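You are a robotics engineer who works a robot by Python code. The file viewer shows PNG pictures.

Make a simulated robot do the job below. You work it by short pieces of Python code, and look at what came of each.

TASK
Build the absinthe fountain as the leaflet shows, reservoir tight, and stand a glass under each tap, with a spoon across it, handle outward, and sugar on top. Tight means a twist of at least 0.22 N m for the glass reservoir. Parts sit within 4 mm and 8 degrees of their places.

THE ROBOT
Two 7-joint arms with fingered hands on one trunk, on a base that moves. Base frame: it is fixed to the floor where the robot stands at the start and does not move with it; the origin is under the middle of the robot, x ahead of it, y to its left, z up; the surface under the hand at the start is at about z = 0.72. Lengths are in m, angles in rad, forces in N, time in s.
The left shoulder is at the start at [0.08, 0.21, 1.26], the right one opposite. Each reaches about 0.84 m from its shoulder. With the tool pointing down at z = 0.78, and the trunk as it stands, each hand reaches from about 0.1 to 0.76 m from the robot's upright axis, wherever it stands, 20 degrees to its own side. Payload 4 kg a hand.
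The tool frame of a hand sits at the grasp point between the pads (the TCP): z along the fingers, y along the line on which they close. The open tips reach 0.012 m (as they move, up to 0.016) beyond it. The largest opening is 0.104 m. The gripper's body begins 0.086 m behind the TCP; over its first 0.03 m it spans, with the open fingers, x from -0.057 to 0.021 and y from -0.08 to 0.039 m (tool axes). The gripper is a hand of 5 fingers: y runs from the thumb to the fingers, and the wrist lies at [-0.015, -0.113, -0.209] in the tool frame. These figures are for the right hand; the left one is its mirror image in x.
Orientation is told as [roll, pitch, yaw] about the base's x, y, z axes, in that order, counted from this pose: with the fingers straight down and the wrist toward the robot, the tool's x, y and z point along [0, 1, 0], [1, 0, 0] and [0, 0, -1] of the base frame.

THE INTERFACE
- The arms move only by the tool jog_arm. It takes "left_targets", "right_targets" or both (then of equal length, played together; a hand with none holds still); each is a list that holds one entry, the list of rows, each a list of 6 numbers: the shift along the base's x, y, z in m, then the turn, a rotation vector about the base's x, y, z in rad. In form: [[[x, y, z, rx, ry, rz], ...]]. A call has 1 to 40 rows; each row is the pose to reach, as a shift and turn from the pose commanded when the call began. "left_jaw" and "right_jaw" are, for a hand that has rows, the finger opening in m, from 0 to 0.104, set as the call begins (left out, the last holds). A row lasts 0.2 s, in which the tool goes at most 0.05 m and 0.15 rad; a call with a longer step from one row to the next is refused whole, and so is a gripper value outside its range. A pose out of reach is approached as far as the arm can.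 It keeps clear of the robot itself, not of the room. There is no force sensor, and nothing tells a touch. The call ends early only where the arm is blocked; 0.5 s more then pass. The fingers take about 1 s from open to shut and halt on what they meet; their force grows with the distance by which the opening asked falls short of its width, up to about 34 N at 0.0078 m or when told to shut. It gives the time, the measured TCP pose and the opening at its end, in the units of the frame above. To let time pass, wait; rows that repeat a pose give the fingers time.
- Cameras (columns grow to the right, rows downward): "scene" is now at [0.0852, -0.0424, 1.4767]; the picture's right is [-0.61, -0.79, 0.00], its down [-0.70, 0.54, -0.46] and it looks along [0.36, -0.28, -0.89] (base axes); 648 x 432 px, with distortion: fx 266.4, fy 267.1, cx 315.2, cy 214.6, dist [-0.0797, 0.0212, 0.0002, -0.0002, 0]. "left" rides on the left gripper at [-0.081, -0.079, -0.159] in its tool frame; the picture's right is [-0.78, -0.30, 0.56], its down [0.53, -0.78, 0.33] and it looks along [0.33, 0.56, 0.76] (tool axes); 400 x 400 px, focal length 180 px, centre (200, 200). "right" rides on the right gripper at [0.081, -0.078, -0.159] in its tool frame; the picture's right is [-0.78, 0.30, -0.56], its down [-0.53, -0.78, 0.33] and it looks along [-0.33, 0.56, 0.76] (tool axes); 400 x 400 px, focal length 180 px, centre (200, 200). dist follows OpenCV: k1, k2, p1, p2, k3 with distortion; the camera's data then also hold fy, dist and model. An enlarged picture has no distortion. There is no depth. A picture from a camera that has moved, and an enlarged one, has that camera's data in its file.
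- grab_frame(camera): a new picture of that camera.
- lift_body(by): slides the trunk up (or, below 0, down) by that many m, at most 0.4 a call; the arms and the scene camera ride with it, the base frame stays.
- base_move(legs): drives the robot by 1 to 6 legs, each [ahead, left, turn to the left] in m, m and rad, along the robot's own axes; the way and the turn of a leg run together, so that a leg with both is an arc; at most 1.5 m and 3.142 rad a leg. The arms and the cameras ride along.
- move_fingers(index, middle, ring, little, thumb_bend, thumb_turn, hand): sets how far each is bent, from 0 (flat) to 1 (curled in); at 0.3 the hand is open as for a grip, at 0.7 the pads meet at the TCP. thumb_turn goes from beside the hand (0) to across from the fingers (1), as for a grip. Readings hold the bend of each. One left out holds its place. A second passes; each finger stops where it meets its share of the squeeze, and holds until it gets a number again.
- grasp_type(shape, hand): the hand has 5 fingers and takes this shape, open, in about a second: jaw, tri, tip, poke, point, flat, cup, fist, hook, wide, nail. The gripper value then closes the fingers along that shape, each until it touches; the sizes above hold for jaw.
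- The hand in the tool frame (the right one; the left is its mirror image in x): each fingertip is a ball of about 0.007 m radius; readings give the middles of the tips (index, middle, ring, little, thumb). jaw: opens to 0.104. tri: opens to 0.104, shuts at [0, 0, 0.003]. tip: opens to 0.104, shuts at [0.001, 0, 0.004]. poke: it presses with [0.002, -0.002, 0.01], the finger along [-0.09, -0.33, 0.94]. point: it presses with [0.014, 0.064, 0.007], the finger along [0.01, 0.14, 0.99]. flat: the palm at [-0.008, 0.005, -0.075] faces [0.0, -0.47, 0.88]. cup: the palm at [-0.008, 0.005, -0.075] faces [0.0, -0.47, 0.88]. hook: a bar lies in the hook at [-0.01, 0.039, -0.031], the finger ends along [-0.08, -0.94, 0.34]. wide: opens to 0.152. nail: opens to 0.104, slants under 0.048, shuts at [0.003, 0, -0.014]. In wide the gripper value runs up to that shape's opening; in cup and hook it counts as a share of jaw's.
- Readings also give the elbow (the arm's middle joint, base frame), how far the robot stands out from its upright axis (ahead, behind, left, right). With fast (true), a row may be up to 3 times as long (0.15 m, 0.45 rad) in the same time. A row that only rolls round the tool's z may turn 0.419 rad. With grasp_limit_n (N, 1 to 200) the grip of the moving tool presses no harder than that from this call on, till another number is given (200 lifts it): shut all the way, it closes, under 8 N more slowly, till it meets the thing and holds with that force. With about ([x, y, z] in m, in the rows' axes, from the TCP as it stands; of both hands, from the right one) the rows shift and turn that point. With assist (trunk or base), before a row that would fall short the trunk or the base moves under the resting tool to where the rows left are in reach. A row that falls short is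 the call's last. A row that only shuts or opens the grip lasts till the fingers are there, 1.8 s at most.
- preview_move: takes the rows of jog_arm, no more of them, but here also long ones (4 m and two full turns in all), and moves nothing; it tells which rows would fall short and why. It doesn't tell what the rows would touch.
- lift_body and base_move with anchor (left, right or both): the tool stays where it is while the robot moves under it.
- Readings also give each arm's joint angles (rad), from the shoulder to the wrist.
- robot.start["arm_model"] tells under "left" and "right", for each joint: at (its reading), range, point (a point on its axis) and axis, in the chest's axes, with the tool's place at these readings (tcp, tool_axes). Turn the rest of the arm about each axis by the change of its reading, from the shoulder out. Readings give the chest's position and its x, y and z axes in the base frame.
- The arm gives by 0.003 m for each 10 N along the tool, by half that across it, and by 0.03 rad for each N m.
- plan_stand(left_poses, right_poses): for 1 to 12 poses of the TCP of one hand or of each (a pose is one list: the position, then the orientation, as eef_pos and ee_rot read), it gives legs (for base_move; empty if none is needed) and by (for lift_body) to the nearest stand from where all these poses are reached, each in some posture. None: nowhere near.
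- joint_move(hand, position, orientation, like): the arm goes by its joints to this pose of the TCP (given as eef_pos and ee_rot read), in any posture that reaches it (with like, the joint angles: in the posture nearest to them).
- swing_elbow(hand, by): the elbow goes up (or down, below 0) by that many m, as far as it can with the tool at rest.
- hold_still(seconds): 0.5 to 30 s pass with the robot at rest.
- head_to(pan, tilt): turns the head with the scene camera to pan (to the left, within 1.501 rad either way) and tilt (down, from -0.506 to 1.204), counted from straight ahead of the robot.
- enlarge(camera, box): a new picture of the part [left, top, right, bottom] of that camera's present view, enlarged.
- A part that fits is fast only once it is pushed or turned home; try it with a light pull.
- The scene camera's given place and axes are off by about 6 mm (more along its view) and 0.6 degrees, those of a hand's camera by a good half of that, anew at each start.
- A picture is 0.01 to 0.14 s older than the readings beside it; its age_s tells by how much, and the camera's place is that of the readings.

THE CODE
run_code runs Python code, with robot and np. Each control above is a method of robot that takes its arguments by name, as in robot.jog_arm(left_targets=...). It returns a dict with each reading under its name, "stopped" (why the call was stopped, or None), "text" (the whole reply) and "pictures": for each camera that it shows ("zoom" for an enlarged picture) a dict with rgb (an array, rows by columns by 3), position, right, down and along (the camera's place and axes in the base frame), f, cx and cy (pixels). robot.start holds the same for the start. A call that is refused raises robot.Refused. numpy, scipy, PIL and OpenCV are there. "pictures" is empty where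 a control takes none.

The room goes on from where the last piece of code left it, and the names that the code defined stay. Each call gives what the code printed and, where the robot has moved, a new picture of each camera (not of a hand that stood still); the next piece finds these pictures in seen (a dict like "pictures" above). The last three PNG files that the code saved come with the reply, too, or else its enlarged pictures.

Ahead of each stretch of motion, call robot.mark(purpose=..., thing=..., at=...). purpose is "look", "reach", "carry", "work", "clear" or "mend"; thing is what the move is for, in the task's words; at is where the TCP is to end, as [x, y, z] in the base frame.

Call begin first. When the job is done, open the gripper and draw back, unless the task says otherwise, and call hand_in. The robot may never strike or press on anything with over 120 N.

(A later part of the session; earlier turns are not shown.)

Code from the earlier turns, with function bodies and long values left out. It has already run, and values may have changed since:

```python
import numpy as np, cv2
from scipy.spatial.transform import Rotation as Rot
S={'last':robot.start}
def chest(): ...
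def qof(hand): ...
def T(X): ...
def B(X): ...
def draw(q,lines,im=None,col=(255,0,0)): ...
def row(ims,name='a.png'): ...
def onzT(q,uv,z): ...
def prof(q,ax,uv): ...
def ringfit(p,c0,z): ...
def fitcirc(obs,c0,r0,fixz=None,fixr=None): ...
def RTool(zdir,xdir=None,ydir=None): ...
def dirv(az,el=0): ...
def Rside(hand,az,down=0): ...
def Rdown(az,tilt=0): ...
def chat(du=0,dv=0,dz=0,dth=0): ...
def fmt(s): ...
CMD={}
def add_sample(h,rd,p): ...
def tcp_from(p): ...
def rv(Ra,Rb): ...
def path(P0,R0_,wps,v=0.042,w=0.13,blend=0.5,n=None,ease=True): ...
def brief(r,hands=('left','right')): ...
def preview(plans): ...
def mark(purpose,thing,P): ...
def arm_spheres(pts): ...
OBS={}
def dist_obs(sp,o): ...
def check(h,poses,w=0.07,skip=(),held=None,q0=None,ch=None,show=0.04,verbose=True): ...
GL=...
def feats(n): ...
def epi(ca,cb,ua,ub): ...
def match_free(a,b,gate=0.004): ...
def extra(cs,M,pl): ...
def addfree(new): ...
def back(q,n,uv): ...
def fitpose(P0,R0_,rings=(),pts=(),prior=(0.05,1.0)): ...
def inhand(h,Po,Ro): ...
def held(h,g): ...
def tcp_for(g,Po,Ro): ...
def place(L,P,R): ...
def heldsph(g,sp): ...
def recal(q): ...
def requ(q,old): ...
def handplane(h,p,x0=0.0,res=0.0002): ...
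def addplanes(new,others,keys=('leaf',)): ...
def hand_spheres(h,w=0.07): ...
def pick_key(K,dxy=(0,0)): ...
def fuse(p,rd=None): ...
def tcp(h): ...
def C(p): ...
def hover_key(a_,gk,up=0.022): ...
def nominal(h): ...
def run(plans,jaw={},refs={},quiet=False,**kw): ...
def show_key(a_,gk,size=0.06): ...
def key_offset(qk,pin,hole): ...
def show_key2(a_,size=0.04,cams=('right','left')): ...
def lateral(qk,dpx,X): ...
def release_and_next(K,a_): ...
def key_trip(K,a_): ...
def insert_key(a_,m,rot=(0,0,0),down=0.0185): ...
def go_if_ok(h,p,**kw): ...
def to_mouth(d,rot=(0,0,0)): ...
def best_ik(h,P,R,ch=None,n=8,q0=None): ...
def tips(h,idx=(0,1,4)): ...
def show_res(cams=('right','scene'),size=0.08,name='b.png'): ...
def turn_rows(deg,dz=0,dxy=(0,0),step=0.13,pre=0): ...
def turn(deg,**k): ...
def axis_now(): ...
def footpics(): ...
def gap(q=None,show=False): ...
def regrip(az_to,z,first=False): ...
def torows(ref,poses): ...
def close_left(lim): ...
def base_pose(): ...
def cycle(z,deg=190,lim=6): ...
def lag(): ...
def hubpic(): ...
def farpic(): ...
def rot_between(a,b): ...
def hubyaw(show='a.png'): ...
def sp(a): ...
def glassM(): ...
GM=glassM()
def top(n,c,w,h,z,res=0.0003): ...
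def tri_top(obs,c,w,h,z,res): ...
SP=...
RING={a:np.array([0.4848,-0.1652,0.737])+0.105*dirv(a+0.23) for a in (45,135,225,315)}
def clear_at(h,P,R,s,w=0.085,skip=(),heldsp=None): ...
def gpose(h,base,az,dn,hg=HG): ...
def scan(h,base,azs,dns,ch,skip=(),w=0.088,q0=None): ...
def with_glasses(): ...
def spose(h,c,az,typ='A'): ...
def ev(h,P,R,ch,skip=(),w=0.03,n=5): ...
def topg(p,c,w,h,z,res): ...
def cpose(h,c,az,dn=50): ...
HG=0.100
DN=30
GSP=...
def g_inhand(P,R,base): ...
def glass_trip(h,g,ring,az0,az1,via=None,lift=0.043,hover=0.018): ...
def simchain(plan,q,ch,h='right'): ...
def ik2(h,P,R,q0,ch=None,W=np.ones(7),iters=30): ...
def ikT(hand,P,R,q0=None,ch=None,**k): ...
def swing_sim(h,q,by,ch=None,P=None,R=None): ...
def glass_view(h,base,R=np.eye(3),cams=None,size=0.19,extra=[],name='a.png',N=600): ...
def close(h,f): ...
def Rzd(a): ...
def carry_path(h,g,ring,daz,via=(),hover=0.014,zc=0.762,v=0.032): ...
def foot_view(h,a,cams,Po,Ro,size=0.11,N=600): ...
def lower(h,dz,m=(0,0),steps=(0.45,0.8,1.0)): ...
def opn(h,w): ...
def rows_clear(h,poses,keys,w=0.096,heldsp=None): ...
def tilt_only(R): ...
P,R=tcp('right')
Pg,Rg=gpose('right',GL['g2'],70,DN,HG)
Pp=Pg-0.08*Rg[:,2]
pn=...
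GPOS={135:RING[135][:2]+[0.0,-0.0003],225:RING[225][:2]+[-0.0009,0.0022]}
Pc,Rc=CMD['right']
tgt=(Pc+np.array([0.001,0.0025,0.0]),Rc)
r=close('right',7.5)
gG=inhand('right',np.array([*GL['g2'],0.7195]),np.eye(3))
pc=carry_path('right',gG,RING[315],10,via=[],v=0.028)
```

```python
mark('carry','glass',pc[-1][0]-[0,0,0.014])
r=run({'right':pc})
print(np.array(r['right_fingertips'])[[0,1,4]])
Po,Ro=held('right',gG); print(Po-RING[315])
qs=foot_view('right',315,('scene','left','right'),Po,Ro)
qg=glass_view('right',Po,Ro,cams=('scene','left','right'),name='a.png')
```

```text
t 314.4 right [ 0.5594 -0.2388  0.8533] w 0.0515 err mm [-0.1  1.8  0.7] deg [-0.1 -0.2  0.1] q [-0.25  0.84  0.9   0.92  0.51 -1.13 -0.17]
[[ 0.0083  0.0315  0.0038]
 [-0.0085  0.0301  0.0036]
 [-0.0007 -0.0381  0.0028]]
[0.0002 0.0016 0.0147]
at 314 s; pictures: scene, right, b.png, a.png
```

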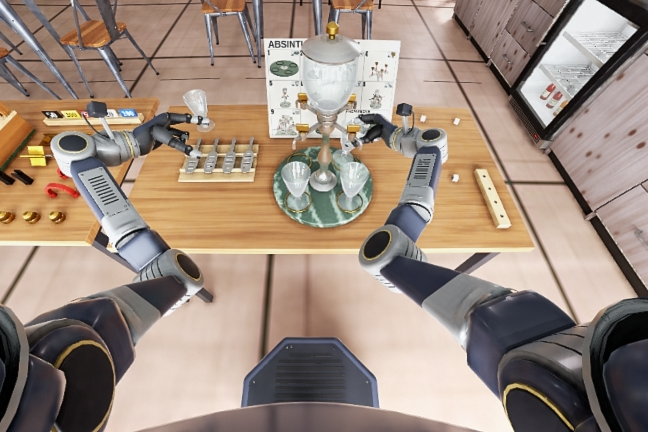

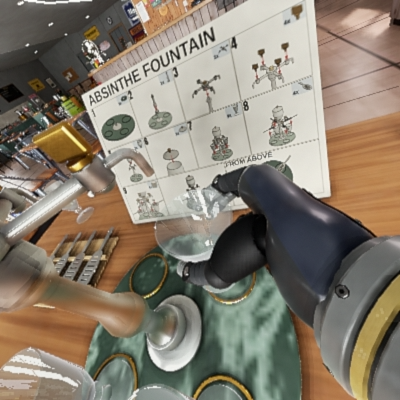

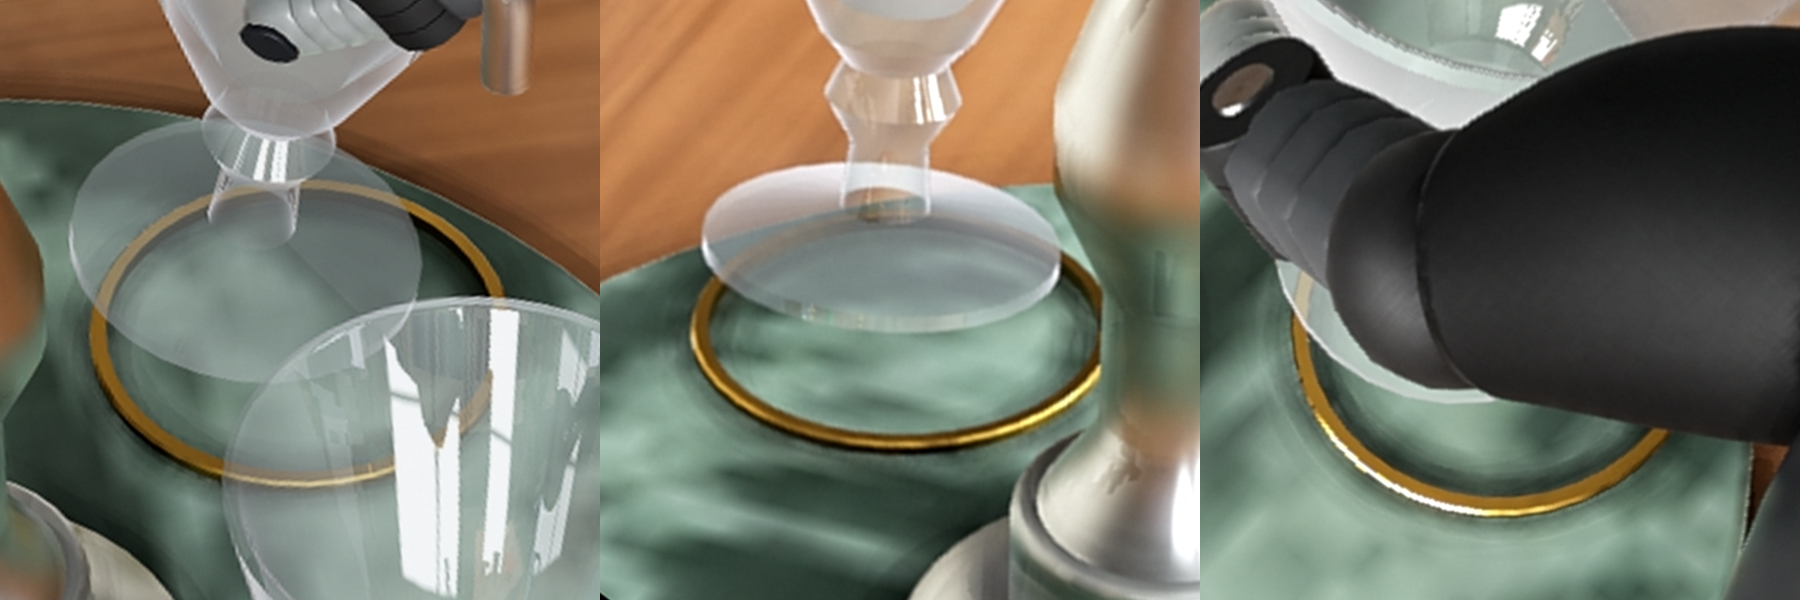

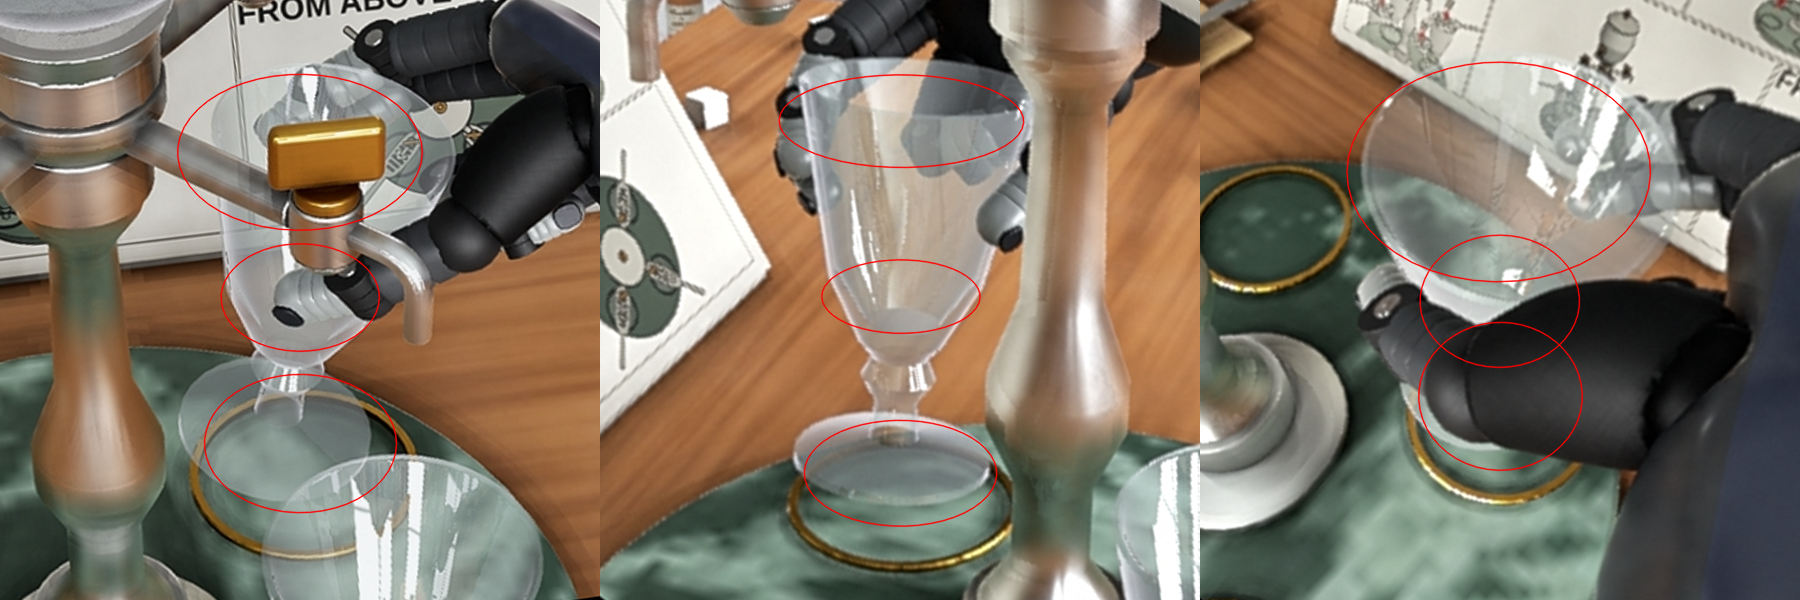

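```python
qs_,ql_,qr_=qs; gs_,gl_,gr_=qg
rings=[(qs_,0.0012,0.0325,[(69,235),(422,270),(255,381),(200,118),(110,150),(120,335),(390,190)]),
 (ql_,0.0012,0.0325,[(102,232),(462,258),(300,331),(270,162),(160,300),(400,322),(400,187)]),
 (gs_,0.127,0.0367,[(211,130),(456,165),(320,65),(420,98),(240,85),(420,215)]),
 (gl_,0.127,0.0367,[(197,78),(300,57),(400,72),(330,115),(240,104)]),
 (gr_,0.127,0.0367,[(162,165),(310,56),(477,215),(210,92),(420,110),(290,290),(200,240)]),
 (qr_,0.0012,0.0325,[(78,262),(130,350),(250,402)])]
res=fitpose(Po,Ro,rings=rings); Pn,Rn=res[0],tilt_only(res[1]); print(Pn-RING[315],np.degrees(Rot.from_matrix(Rn).as_rotvec()))
L=place(GM,Pn,Rn); row([draw(q,L) for q in qg],'a.png')
P,R=tcp('right'); print([np.round(Rn.T@(P+R@np.array(t)-Pn),4) for t in np.array(S['last']['right_fingertips'])[[0,1,4]]])
```

```text
fit rms 1.70 mm P [ 0.5594 -0.23    0.7595] rot deg [ 8.1704 -1.2903 -2.2348]
[0.0001 0.0092 0.0225] [ 8.1431 -1.4496  0.    ]
[array([0.0348, 0.007 , 0.0982]), array([ 0.0316, -0.0031,  0.0851]), array([-0.0348,  0.0129,  0.0919])]
at 314 s; pictures: a.png
```

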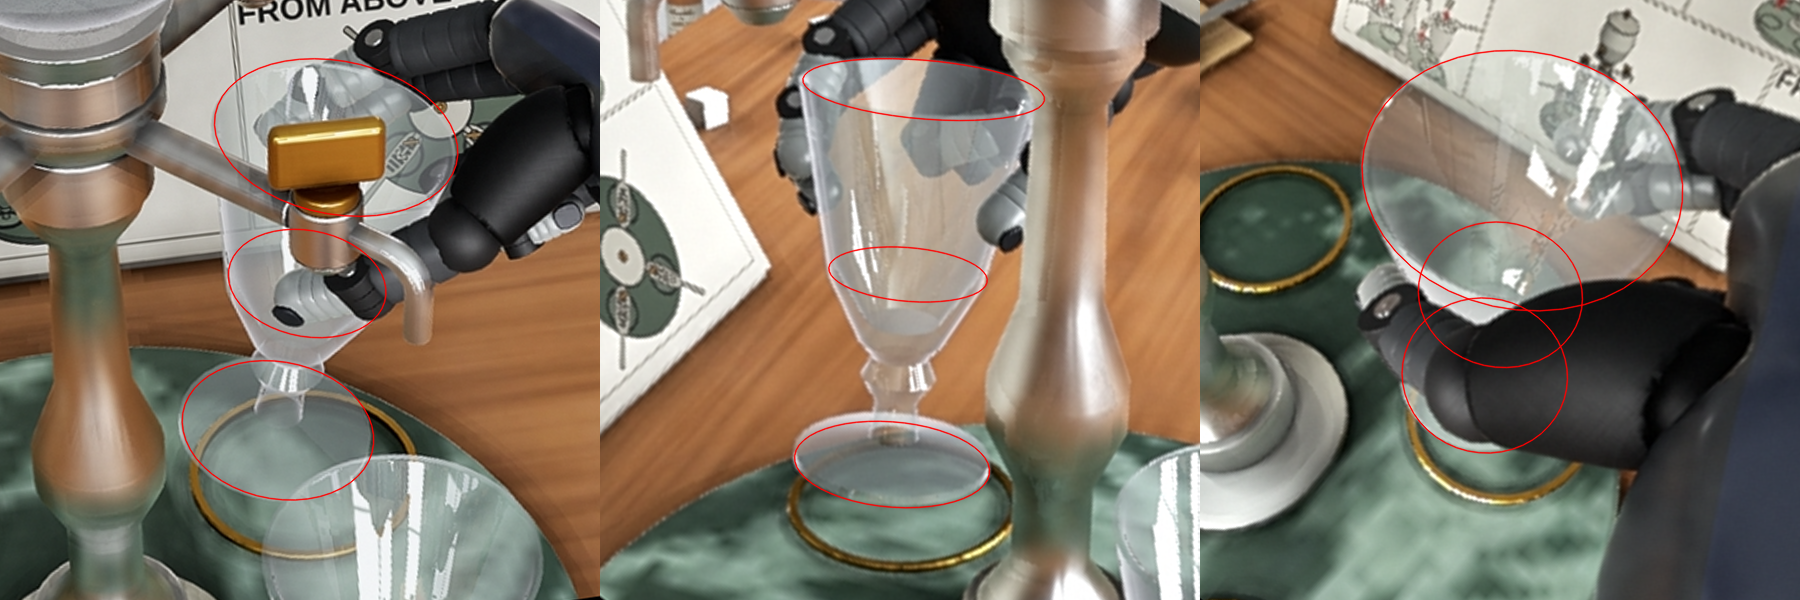

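```python
gG=inhand('right',Pn,Rn)
Pt,Rt=tcp_for(gG,RING[315]+[0,0,0.005],np.eye(3))
Pm,Rm=tcp_for(gG,RING[315]+[0,0,0.012],np.eye(3))
pc=path(P,R,[(Pm,Rm),(Pt,Rt)],v=0.01,w=0.07)
print(len(pc))
check('right',pc,w=0.06,held=heldsph(gG,GSP),skip=('table',))
print(np.round([(lambda o:o[0]-RING[315])((Pp_+Rp_@gG[0],)) for Pp_,Rp_ in pc],4))
preview({'right':pc})
```

```text
5
right 5 rows; ik err 0.000 max dq 0.04 marg 0.87 | end q=[-0.27  0.84  0.84  0.91  0.4  -1.08 -0.15] ep=0.000 er=0.00 marg=0.88 elbow=[ 0.14 -0.27  0.94] wrist=[ 0.42 -0.39  0.95]
   near: ['marble/held 0mm r4 s13', 'dome/held 30mm r0 s18']
[[0.0001 0.0081 0.0211]
 [0.     0.0049 0.0173]
 [0.     0.0019 0.0124]
 [0.     0.     0.0075]
 [0.     0.     0.005 ]]
5 rows: every row is in reach
right fingertips at the last pose, as now bent (base frame): [[0.443, -0.46, 0.841], [0.435, -0.468, 0.826], [0.37, -0.501, 0.857], [0.363, -0.509, 0.85], [0.382, -0.426, 0.834]]
at 314 s; pictures: scene
```

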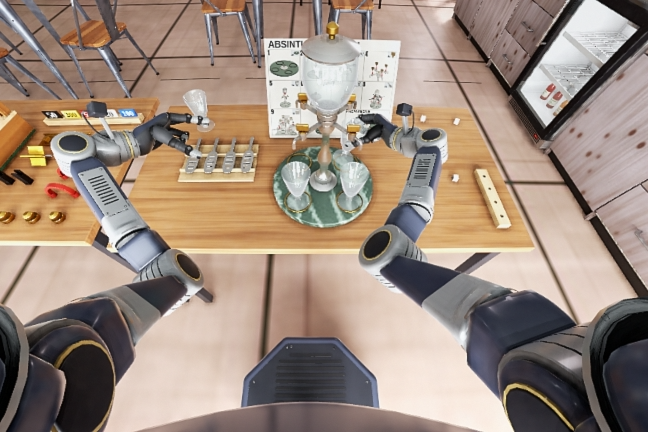

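```python
r=run({'right':pc},refs={'right':(P,R)})
print(np.array(r['right_fingertips'])[[0,1,4]])
Po,Ro=held('right',gG); print(Po-RING[315])
qs=foot_view('right',315,('scene','left','right'),Po,Ro)
qg=glass_view('right',Po,Ro,cams=('scene','left','right'),name='a.png')
```

```text
t 315.9 right [ 0.5611 -0.2361  0.8367] w 0.0522 err mm [-0.6 -1.4  0.5] deg [0.1 0.  0. ] q [-0.27  0.83  0.84  0.93  0.4  -1.09 -0.14]
[[ 0.0083  0.0315  0.0038]
 [-0.0085  0.0301  0.0036]
 [-0.0001 -0.0376  0.0028]]
[-0.0006 -0.0012  0.0055]
at 316 s; pictures: scene, right, b.png, a.png
```

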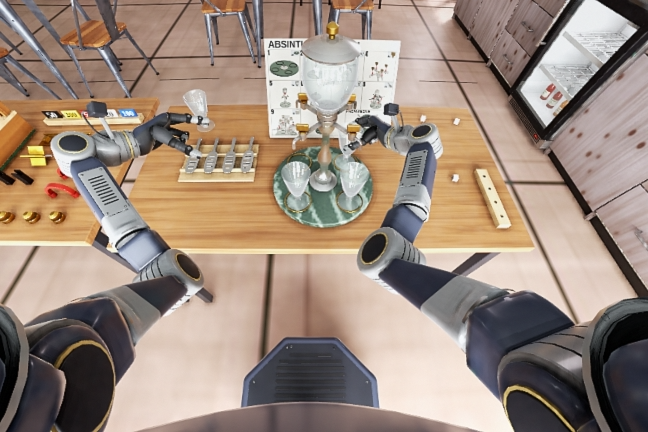

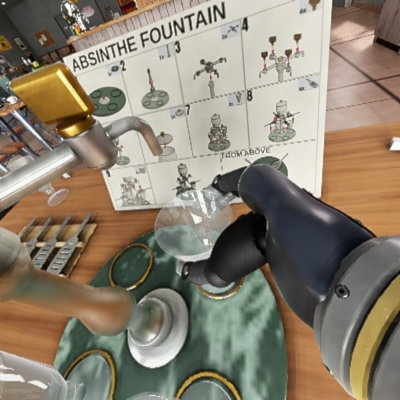

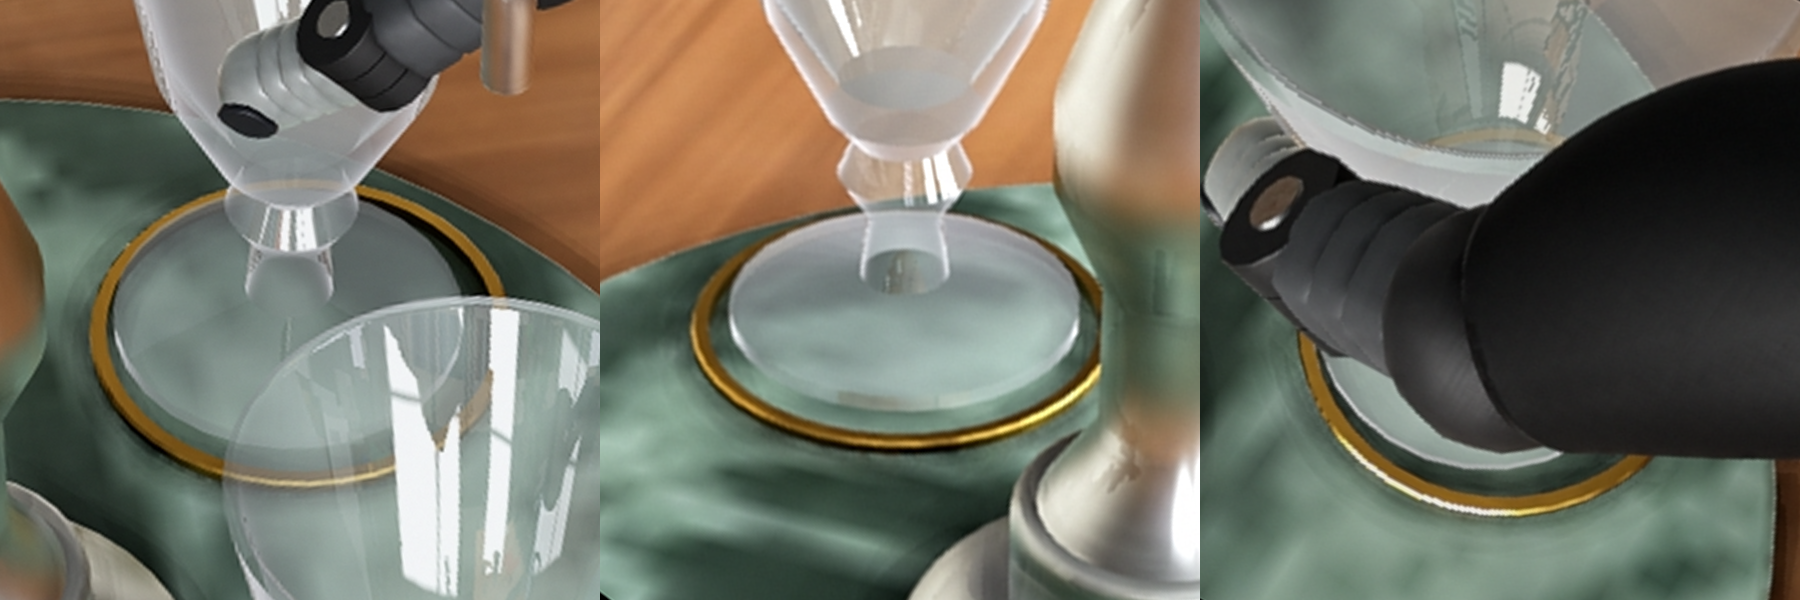

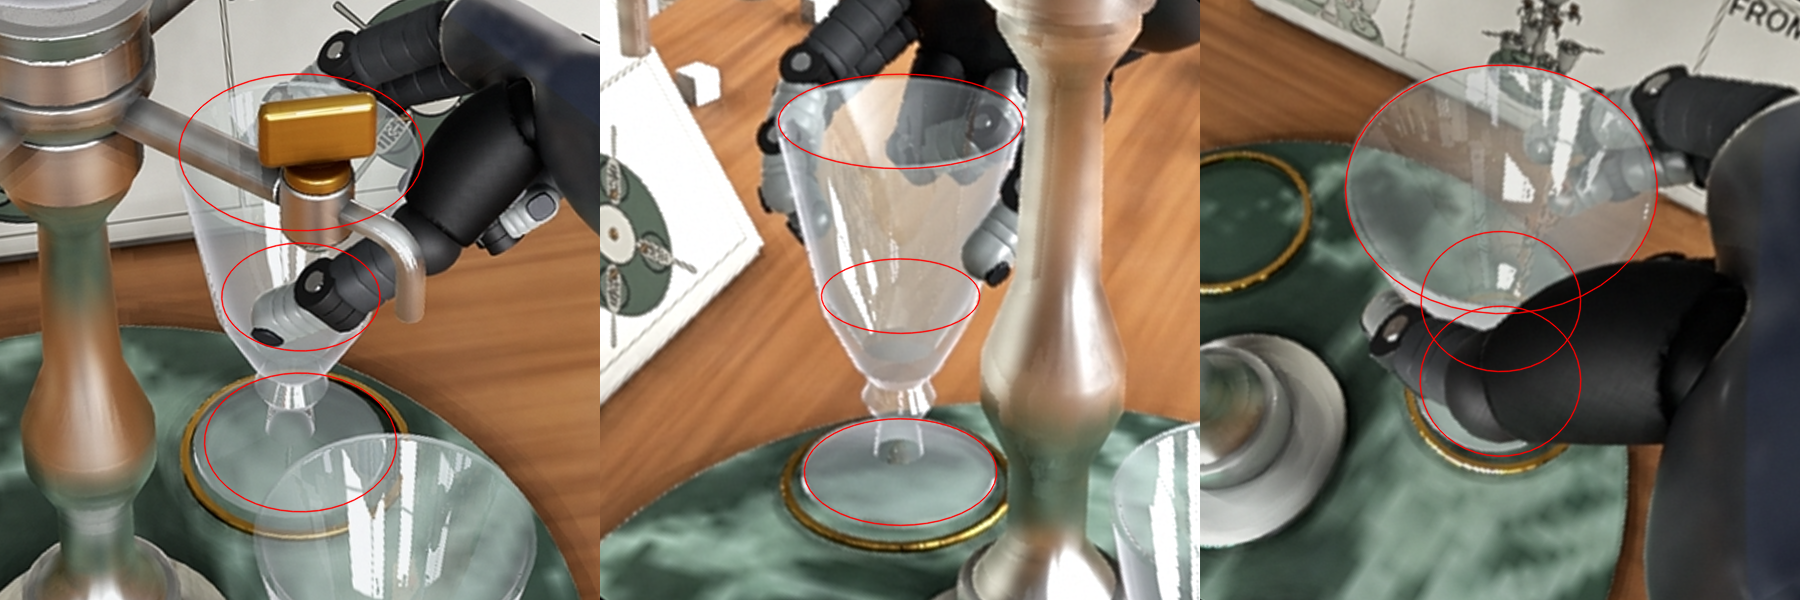

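```python
m=lateral(qs[:2],[10.5,-3.5],RING[315])
r=lower('right',0.0052,np.clip(m,-0.003,0.003),steps=(0.3,1.0))
Po,Ro=held('right',gG); print(Po-RING[315])
qs=foot_view('right',315,('scene','left'),Po,Ro)
```

```text
lateral mm [ 1.6395 -2.275 ] cond 1.8
t 316.6 right [ 0.5627 -0.2387  0.8304] w 0.0522 err mm [-0.7 -1.7 -0.5] deg [0.1 0.  0. ] q [-0.26  0.84  0.84  0.91  0.41 -1.08 -0.16]
[ 0.001  -0.0039 -0.0007]
at 317 s; pictures: scene, right, a.png, b.png
```

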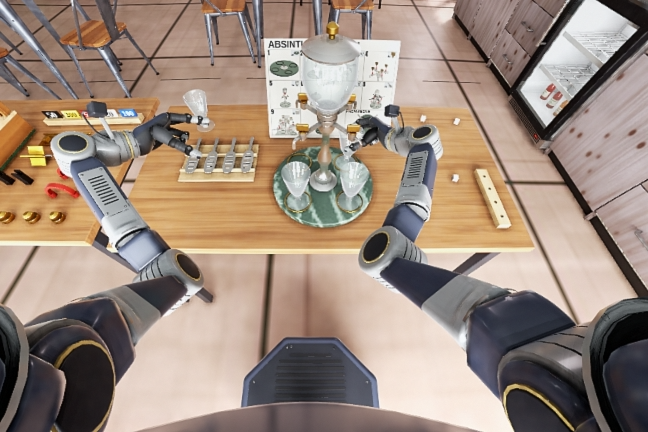

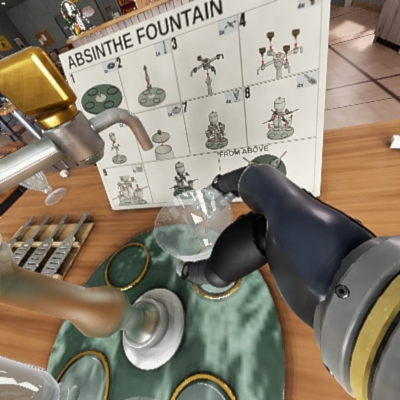

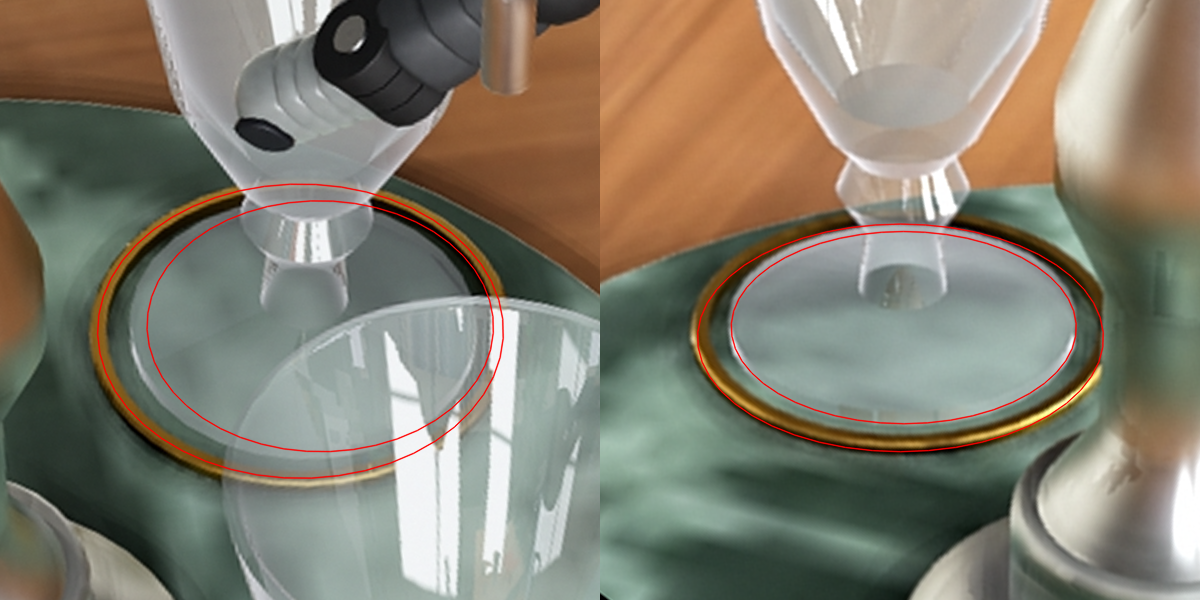

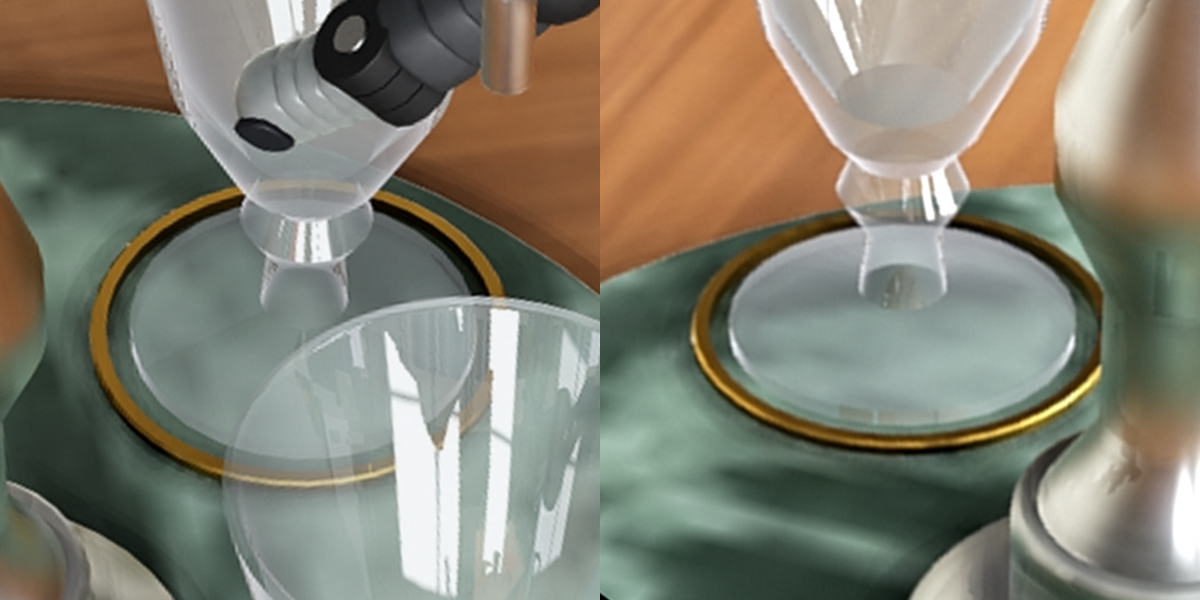

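```python
mark('clear','glass',CMD['right'][0]-0.07*CMD['right'][1][:,2])
r=opn('right',0.1)
OBS['G315']=('cyl',RING[315][:2].copy(),0.037,0.737,0.864)
qs=foot_view('right',315,('scene','left'),RING[315],np.eye(3))
qs=glass_view('left',[*GL['g4'],0.7195],cams=('scene','left'),name='a.png',size=0.17)
brief(r)
```

```text
t 318.3 right [ 0.5626 -0.2383  0.8299] w 0.0981 err mm [-0.8 -1.3 -1.1] deg [0. 0. 0.] q [-0.26  0.84  0.84  0.9   0.41 -1.07 -0.16]
t 318.3 stopped: None
  left [0.4506 0.131  0.9403] w 0.0966 tri q [0.297, 0.688, 0.44, 1.257, 0.937, -1.63, 0.033] elbow [0.11 0.13 0.91]
  right [ 0.5623 -0.2378  0.8295] w 0.0981 tri q [-0.257, 0.836, 0.838, 0.904, 0.407, -1.073, -0.159] elbow [ 0.14 -0.27  0.94]
  ! right joints allow a turn about the tool's z of: [1.571, -0.873]
at 318 s; pictures: scene, right, b.png, a.png
```

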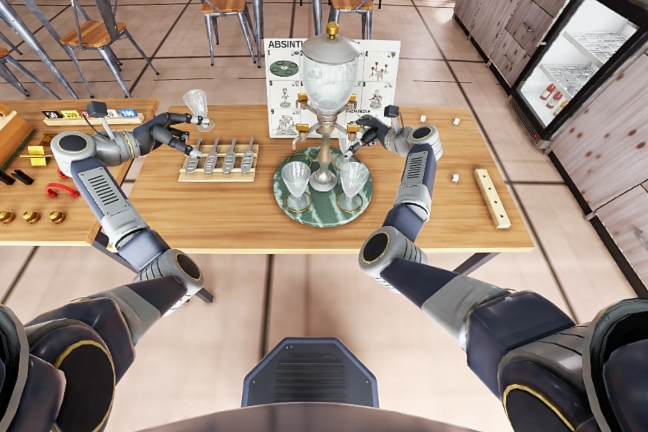

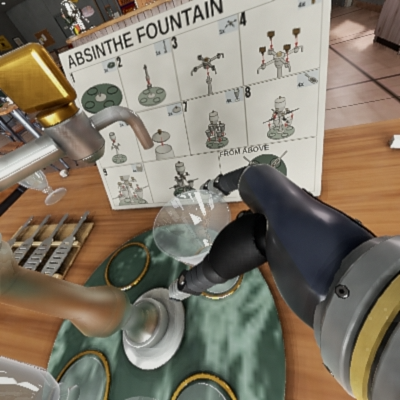

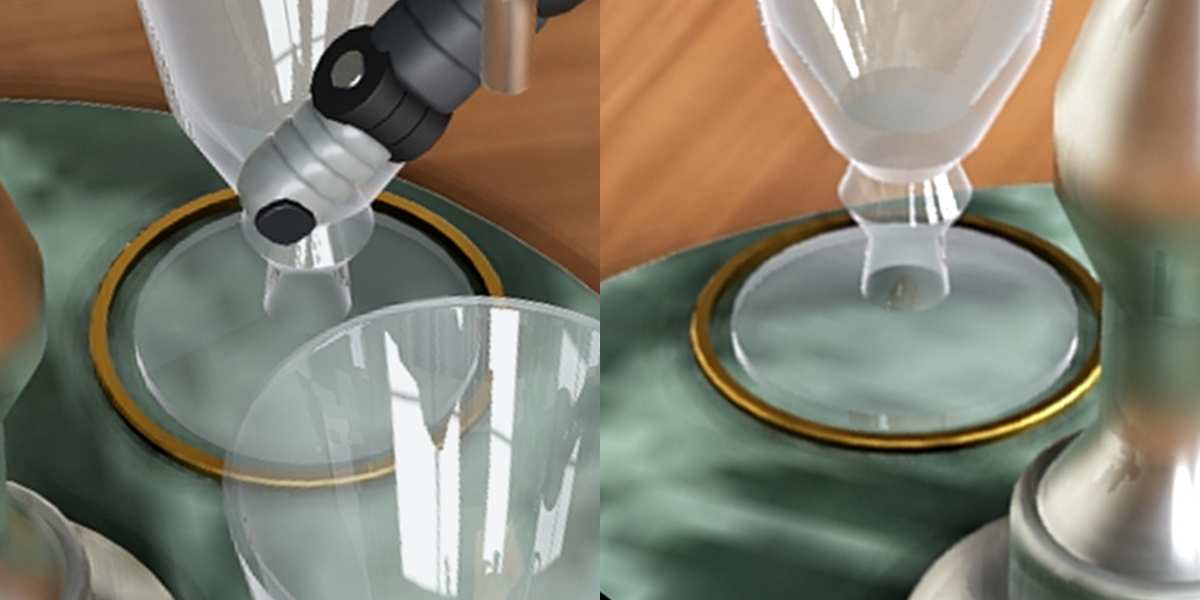

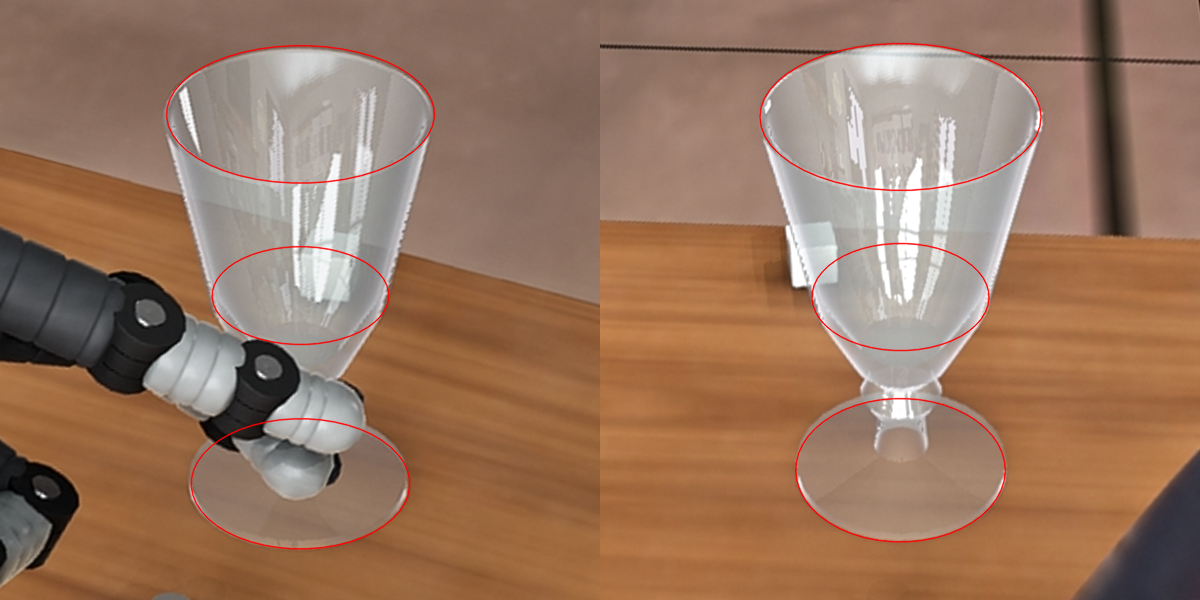

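```python
GPOS[315]=RING[315][:2]+[-0.0003,-0.0017]
DG=0.064
def chabs(bu,bv,z):
    c,Rc=chest(); t=T(c); return chat(bu-t[0],bv-t[1],z-t[2])
SSP=[[x,y,-0.001,0.004] for x in np.arange(-0.04,0.041,0.02) for y in (-0.014,0.014)]+[[-0.044,0,-0.001,0.004]]+[[x,0,-0.001,0.005] for x in (0.06,0.085,0.107)]
def spoon_g(h,c,az):
    P,R=spose(h,c,az); return (R.T@(np.array(c)-P),R.T@Rzd(az))
def sim(h,q,ch,P,R,wps,label,v=0.04,**k):
    p=path(P,R,wps,v=v); print(label,end=': '); q=check(h,p,q0=q,ch=ch,**k); return q,p[-1][0],p[-1][1]
A=(0.07,0.15,1.15); Bs=(-0.11,-0.15,1.15)
b0=T(chest()[0]); dA=np.array(A)-b0; print(b0,dA)
O=dict(OBS)
# left: from the watching pose to before g4 (in the present stand, shifted)
PL,RL=tcp('left'); PR,RR=tcp('right')
Pg,Rg=gpose('left',GL['g4'],-30,DN,0.103); Pp=Pg-0.11*Rg[:,2]
qL,_,_=sim('left',qof('left'),None,PL,RL,[(Pp-dA+[0,0,0.02],Rg)],'L ready',w=0.098)
ch=chabs(*A)
qL,P,R=sim('left',qL,ch,Pp+[0,0,0.02],Rg,[(Pg-0.06*Rg[:,2],Rg),(Pg,Rg)],'L g4',w=0.098,skip=('g4',))
OBS.pop('g4'); gg=g_inhand(Pg,Rg,[*GL['g4'],0.7195]); Pt,Rt=gpose('left',RING[45],-80,DN,0.103)
qL,P,R=sim('left',qL,ch,P,R,[(P+[0,0,0.045],R),(np.array([0.62,0.08,0.875]),None),(Pt+[0,0,0.022],Rt),(Pt,Rt)],'L carry',w=0.06,held=heldsph(gg,GSP),skip=('table',))
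OBS['G45']=('cyl',RING[45][:2].copy(),0.037,0.737,0.864)
Ps,Rs=spose('left',SP['s4'][0],SP['s4'][1])
qL,P,R=sim('left',qL,ch,P,R,[(P-0.09*R[:,2],R),(Ps+[-0.01,0.01,0.11],None),(Ps+[0,0,0.05],Rs),(Ps,Rs)],'L s4',w=0.06,skip=('table','spoons'))
gs=spoon_g('left',SP['s4'][0],SP['s4'][1]); Pt,Rt=spose('left',RING[45]+[0,0,0.1295],45)
qL,P,R=sim('left',qL,ch,P,R,[(P+[0,0,0.06],R),(np.array([0.625,0.04,0.885]),None),(Pt+[0,0,0.018],Rt),(Pt,Rt)],'L BL',w=0.012,held=heldsph(gs,SSP),skip=('table','spoons'))
Ps,Rs=spose('left',SP['s3'][0],0)
qL,P,R=sim('left',qL,ch,P,R,[(P+[0,0,0.03],R),(Ps+[0,-0.03,0.15],None),(Ps+[0,0,0.05],Rs),(Ps,Rs)],'L s3',w=0.035,skip=('table','spoons'))
gs=spoon_g('left',SP['s3'][0],0)
qL,P,R=sim('left',qL,ch,P,R,[(P+[0,0,0.05],R),(np.array([0.55,0.45,0.92]),Rdown(-30))],'L carry pose',w=0.012,held=heldsph(gs,SSP),skip=('table','spoons'))
dB=np.array(Bs)-np.array(A); chB=chabs(*Bs); Pt,Rt=spose('left',RING[135]+[0,0,0.1295],135)
qL,P,R=sim('left',qL,chB,P+dB,R,[(Pt+[-0.03,0.03,0.025],Rt),(Pt+[0,0,0.015],Rt),(Pt,Rt)],'L FL',w=0.012,held=heldsph(gs,SSP))
OBS.clear(); OBS.update(O)
```

```text
[-0.1362 -0.1271  1.1498] [0.2062 0.2771 0.0002]
L ready: left 10 rows; ik err 0.000 max dq 0.32 marg 0.41 | end q=[-0.5   0.21  0.36  1.79 -0.45 -0.88  1.61] ep=0.000 er=0.00 marg=0.78 elbow=[-0.02  0.06  0.85] wrist=[0.24 0.03 0.99]
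   near: []
L g4: left 5 rows; ik err 0.000 max dq 0.16 marg 0.82 | end q=[-0.51  0.43  0.37  1.26 -0.74 -0.61  1.89] ep=0.000 er=0.00 marg=1.12 elbow=[0.24 0.3  0.87] wrist=[0.53 0.26 0.92]
   near: []
L carry: left 16 rows; ik err 0.000 max dq 0.16 marg 0.76 | end q=[-0.85  0.39  0.05  1.35 -0.22 -0.59  1.46] ep=0.000 er=0.00 marg=1.02 elbow=[0.21 0.29 0.86] wrist=[0.41 0.08 0.93]
   near: ['marble/held -5mm r15 s13', 'spoons/held 27mm r9 s16', 'dome/held 35mm r14 s22']
L s4: left 24 rows; ik err 0.000 max dq 0.20 marg 0.54 | end q=[-0.25  0.93 -0.28  0.57  0.84 -1.28 -1.32] ep=0.000 er=0.00 marg=0.54 elbow=[0.37 0.31 0.95] wrist=[0.65 0.19 0.95]
   near: ['G45/hand -8mm r0 s16']
L BL: left 13 rows; ik err 0.000 max dq 0.17 marg 0.51 | end q=[-0.5   0.94 -0.37  1.02  0.28 -1.27  0.05] ep=0.000 er=0.00 marg=0.73 elbow=[0.35 0.25 0.96] wrist=[0.53 0.05 1.08]
   near: ['G45/held -2mm r12 s2', 'G45/hand 12mm r12 s0', 'res/hand 32mm r12 s28', 'arm45/hand 33mm r11 s20', 'column/held 37mm r12 s10', 'spout45/hand 38mm r12 s20']
L s3: left 14 rows; ik err 0.000 max dq 0.17 marg 0.54 | end q=[-0.1   0.83 -0.31  0.75  0.85 -1.38 -1.32] ep=0.000 er=0.00 marg=0.63 elbow=[0.36 0.34 0.93] wrist=[0.64 0.25 0.95]
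   near: ['G45/hand 18mm r0 s0', 'res/hand 32mm r0 s28', 'arm45/hand 33mm r0 s20', 'spout45/hand 38mm r0 s20']
L carry pose: left 12 rows; ik err 0.000 max dq 0.17 marg 0.07 | end q=[ 0.51  0.63 -0.04  1.77  0.59 -1.94 -0.64] ep=0.000 er=0.00 marg=0.07 elbow=[0.29 0.44 0.9 ] wrist=[0.46 0.52 1.13]
   near: []
L FL: left 14 rows; ik err 0.000 max dq 0.32 marg 0.03 | end q=[-0.6   0.51  0.1   1.72 -0.72 -1.92  0.93] ep=0.000 er=0.00 marg=0.09 elbow=[ 0.07 -0.01  0.88] wrist=[ 0.27 -0.12  1.08]
   near: ['G135/held -2mm r13 s2', 'G135/hand 12mm r13 s0', 'res/hand 32mm r13 s28', 'arm135/hand 33mm r13 s20', 'spout135/hand 38mm r13 s20', 'column/held 39mm r13 s10']
at 318 s; pictures: none, as the robot has not moved
```

```python
A0=(0.06,-0.09,1.15); Bs=(-0.11,-0.15,1.25)
dA=np.array(A0)-b0; print(dA)
O=dict(OBS)
PL,RL=tcp('left'); PR,RR=tcp('right')
Pg,Rg=gpose('left',GL['g4'],-25,DN,0.103); Pp=Pg-0.11*Rg[:,2]
qL,_,_=sim('left',qof('left'),None,PL,RL,[(Pp-dA+[0,0,0.02],Rg)],'L ready',w=0.098)
Rw=Rside('right',85,30); Pw=np.array([0.56,-0.39,0.94])
qR,_,_=sim('right',qof('right'),None,PR,RR,[(PR-0.10*RR[:,2]-0.003*RR[:,1],RR),(np.array([0.49,-0.40,0.93]),None),(Pw-dA,Rw)],'R ready',w=0.098)
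ch=chabs(*A0)
check('right',[(Pw,Rw)],q0=qR,ch=ch,w=0.098,show=0.1)
qL,P,R=sim('left',qL,ch,Pp+[0,0,0.02],Rg,[(Pg-0.06*Rg[:,2],Rg),(Pg,Rg)],'L g4',w=0.098,skip=('g4',))
OBS.pop('g4'); gg=g_inhand(Pg,Rg,[*GL['g4'],0.7195]); Pt,Rt=gpose('left',RING[45],-82,DN,0.103)
qL,P,R=sim('left',qL,ch,P,R,[(P+[0,0,0.045],R),(np.array([0.62,0.08,0.875]),None),(Pt+[0,0,0.022],Rt),(Pt,Rt)],'L carry',w=0.06,held=heldsph(gg,GSP),skip=('table',))
OBS['G45']=('cyl',RING[45][:2].copy(),0.037,0.737,0.864)
Ps,Rs=spose('left',SP['s4'][0],SP['s4'][1])
qL,P,R=sim('left',qL,ch,P,R,[(P-0.09*R[:,2],R),(Ps+[-0.01,0.01,0.11],None),(Ps+[0,0,0.05],Rs),(Ps,Rs)],'L s4',w=0.098,skip=('table','spoons'))
gs=spoon_g('left',SP['s4'][0],SP['s4'][1]); Pt,Rt=spose('left',RING[45]+[0,0,0.1295],45)
qL,P,R=sim('left',qL,ch,P,R,[(P+[0,0,0.06],R),(np.array([0.625,0.04,0.885]),None),(Pt+[0,0,0.018],Rt),(Pt,Rt)],'L BL',w=0.012,held=heldsph(gs,SSP),skip=('table','spoons'))
Ps,Rs=spose('left',SP['s3'][0],0)
qL,P,R=sim('left',qL,ch,P,R,[(P+[0,0,0.03],R),(Ps+[0,-0.03,0.15],None),(Ps+[0,0,0.05],Rs),(Ps,Rs)],'L s3',w=0.035,skip=('table','spoons'))
gs=spoon_g('left',SP['s3'][0],0)
qL,P,R=sim('left',qL,ch,P,R,[(P+[0,0,0.05],R),(np.array([0.56,0.17,0.80]),Rdown(-20))],'L carry pose',w=0.012,held=heldsph(gs,SSP),skip=('table','spoons'))
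dB=np.array(Bs)-np.array(A0); chB=chabs(*Bs); Pt,Rt=spose('left',RING[135]+[0,0,0.1295],135)
qL,P,R=sim('left',qL,chB,P+dB,R,[(Pt+[-0.02,0.04,0.025],Rt),(Pt+[0,0,0.015],Rt),(Pt,Rt)],'L FL',w=0.012,held=heldsph(gs,SSP))
OBS.clear(); OBS.update(O)
```

```text
[0.1962 0.0371 0.0002]
L ready: left 11 rows; ik err 0.000 max dq 0.13 marg 0.40 | end q=[ 0.03  0.36  0.56  1.64  0.23 -0.86  0.79] ep=0.000 er=0.00 marg=0.92 elbow=[0.03 0.07 0.86] wrist=[0.25 0.24 0.99]
   near: []
R ready: right 11 rows; ik err 0.000 max dq 0.13 marg 0.04 | end q=[ 0.2   0.67  0.81  1.48  0.76 -1.97 -0.09] ep=0.000 er=0.00 marg=0.04 elbow=[ 0.12 -0.36  0.91] wrist=[ 0.23 -0.61  1.03]
   near: ['G315/hand 7mm r0 s10']
right 1 rows; ik err 0.000 max dq 0.00 marg 0.04 | end q=[ 0.2   0.67  0.81  1.48  0.76 -1.97 -0.09] ep=0.000 er=0.00 marg=0.04 elbow=[ 0.31 -0.32  0.91] wrist=[ 0.43 -0.57  1.03]
   near: ['G225/arm 33mm r0 s1', 'spout225/arm 61mm r0 s1', 'arm225/arm 64mm r0 s1', 'key225/arm 90mm r0 s1']
L g4: left 5 rows; ik err 0.000 max dq 0.13 marg 0.96 | end q=[-0.06  0.5   0.55  1.2   0.07 -0.5   0.88] ep=0.000 er=0.00 marg=1.17 elbow=[0.27 0.1  0.88] wrist=[0.53 0.24 0.92]
   near: []
L carry: left 17 rows; ik err 0.000 max dq 0.22 marg 0.65 | end q=[-0.68  0.06  0.58  1.74  0.73 -0.87  0.41] ep=0.000 er=0.00 marg=0.83 elbow=[0.13 0.11 0.85] wrist=[0.42 0.08 0.93]
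   near: ['marble/held -5mm r16 s13', 'spoons/held 27mm r3 s19', 'dome/held 36mm r15 s22']
L s4: left 24 rows; ik err 0.000 max dq 0.14 marg 0.22 | end q=[ 0.08  0.86  0.14  0.69  0.53 -1.67 -1.74] ep=0.000 er=0.00 marg=0.34 elbow=[0.35 0.13 0.94] wrist=[0.65 0.19 0.95]
   near: ['G45/hand 11mm r0 s16']
L BL: left 13 rows; ik err 0.000 max dq 0.14 marg 0.07 | end q=[-0.33  0.65  0.21  1.51  0.25 -1.62 -0.57] ep=0.000 er=0.00 marg=0.39 elbow=[0.29 0.06 0.9 ] wrist=[0.53 0.05 1.08]
   near: ['G45/held -2mm r12 s2', 'G45/hand 12mm r12 s0', 'res/hand 32mm r12 s28', 'arm45/hand 33mm r11 s20', 'column/held 37mm r12 s10', 'spout45/hand 38mm r12 s20']
L s3: left 14 rows; ik err 0.000 max dq 0.14 marg 0.17 | end q=[ 0.2   0.88  0.17  0.65  0.49 -1.71 -1.83] ep=0.000 er=0.00 marg=0.30 elbow=[0.35 0.16 0.94] wrist=[0.64 0.25 0.95]
   near: ['G45/hand 18mm r0 s0', 'res/hand 32mm r0 s28', 'arm45/hand 33mm r0 s20', 'spout45/hand 38mm r0 s20']
L carry pose: left 13 rows; ik err 0.000 max dq 0.12 marg 0.18 | end q=[-0.01  0.34  0.4   1.71  0.29 -1.53 -0.68] ep=0.000 er=0.00 marg=0.47 elbow=[0.22 0.11 0.86] wrist=[0.46 0.22 1.01]
   near: []
L FL: left 13 rows; ik err 0.000 max dq 0.20 marg 0.30 | end q=[-0.61  0.33  0.12  1.59 -0.66 -1.67  1.14] ep=0.000 er=0.00 marg=0.34 elbow=[0.03 0.01 0.96] wrist=[ 0.27 -0.12  1.08]
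   near: ['G135/held -2mm r12 s2', 'G135/hand 12mm r12 s0', 'res/hand 32mm r12 s28', 'arm135/hand 33mm r11 s20', 'spout135/hand 38mm r12 s20', 'column/held 39mm r12 s10']
at 318 s; pictures: none, as the robot has not moved
```

```python
for az,dn,Pw in ((68,30,(0.55,-0.43,0.90)),(65,30,(0.58,-0.45,0.90)),(70,35,(0.60,-0.46,0.88)),(62,35,(0.56,-0.47,0.88))):
    Rw=Rside('right',az,dn); Pw=np.array(Pw)
    qR,_,_=sim('right',qof('right'),None,PR,RR,[(PR-0.10*RR[:,2]-0.003*RR[:,1],RR),(Pw-dA,Rw)],'R ready %d'%az,w=0.098)
    check('right',[(Pw,Rw)],q0=qR,ch=chabs(*A0),w=0.098,show=0.12)
```

```text
R ready 68: right 11 rows; ik err 0.000 max dq 0.12 marg 0.20 | end q=[ 0.05  0.57  1.11  1.6   0.68 -1.81 -0.13] ep=0.000 er=0.00 marg=0.20 elbow=[ 0.1  -0.33  0.89] wrist=[ 0.18 -0.6   0.99]
   near: ['G315/hand 7mm r0 s10']
right 1 rows; ik err 0.000 max dq 0.00 marg 0.20 | end q=[ 0.05  0.57  1.11  1.6   0.68 -1.81 -0.13] ep=0.000 er=0.00 marg=0.20 elbow=[ 0.29 -0.29  0.89] wrist=[ 0.37 -0.56  0.99]
   near: ['G225/arm 29mm r0 s1', 'spout225/arm 66mm r0 s1', 'arm225/arm 70mm r0 s1', 'key225/arm 97mm r0 s1', 'marble/arm 101mm r0 s1', 'table/arm 105mm r0 s1']
R ready 65: right 11 rows; ik err 0.000 max dq 0.10 marg 0.28 | end q=[ 0.1   0.64  1.07  1.51  0.61 -1.73 -0.14] ep=0.000 er=0.00 marg=0.28 elbow=[ 0.11 -0.34  0.9 ] wrist=[ 0.2  -0.61  0.99]
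   near: ['G315/hand 7mm r0 s10']
right 1 rows; ik err 0.000 max dq 0.00 marg 0.28 | end q=[ 0.1   0.64  1.07  1.51  0.61 -1.73 -0.14] ep=0.000 er=0.00 marg=0.28 elbow=[ 0.31 -0.3   0.9 ] wrist=[ 0.4  -0.57  0.99]
   near: ['G225/arm 22mm r0 s1', 'spout225/arm 52mm r0 s1', 'arm225/arm 55mm r0 s1', 'key225/arm 82mm r0 s1', 'marble/arm 107mm r0 s1', 'table/arm 116mm r0 s1']
R ready 70: right 11 rows; ik err 0.000 max dq 0.10 marg 0.30 | end q=[ 0.19  0.71  0.98  1.34  0.53 -1.71 -0.26] ep=0.000 er=0.00 marg=0.30 elbow=[ 0.13 -0.36  0.92] wrist=[ 0.24 -0.63  0.99]
   near: ['G315/hand 6mm r0 s10']
right 1 rows; ik err 0.000 max dq 0.00 marg 0.30 | end q=[ 0.19  0.71  0.98  1.34  0.53 -1.71 -0.26] ep=0.000 er=0.00 marg=0.30 elbow=[ 0.32 -0.32  0.92] wrist=[ 0.43 -0.59  0.99]
   near: ['G225/arm 28mm r0 s1', 'spout225/arm 48mm r0 s1', 'arm225/arm 50mm r0 s1', 'key225/arm 76mm r0 s1', 'leaflet/hand 119mm r0 s0', 'marble/arm 119mm r0 s1']
R ready 62: right 12 rows; ik err 0.000 max dq 0.10 marg 0.30 | end q=[ 0.11  0.59  1.07  1.55  0.59 -1.71 -0.18] ep=0.000 er=0.00 marg=0.30 elbow=[ 0.1  -0.34  0.9 ] wrist=[ 0.18 -0.61  0.99]
   near: ['G315/hand 6mm r0 s10']
right 1 rows; ik err 0.000 max dq 0.00 marg 0.30 | end q=[ 0.11  0.59  1.07  1.55  0.59 -1.71 -0.18] ep=0.000 er=0.00 marg=0.30 elbow=[ 0.3 -0.3  0.9] wrist=[ 0.38 -0.58  0.99]
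   near: ['G225/arm 30mm r0 s1', 'spout225/arm 67mm r0 s1', 'arm225/arm 70mm r0 s1', 'key225/arm 97mm r0 s1', 'marble/arm 104mm r0 s1', 'table/arm 107mm r0 s1']
at 318 s; pictures: none, as the robot has not moved
```

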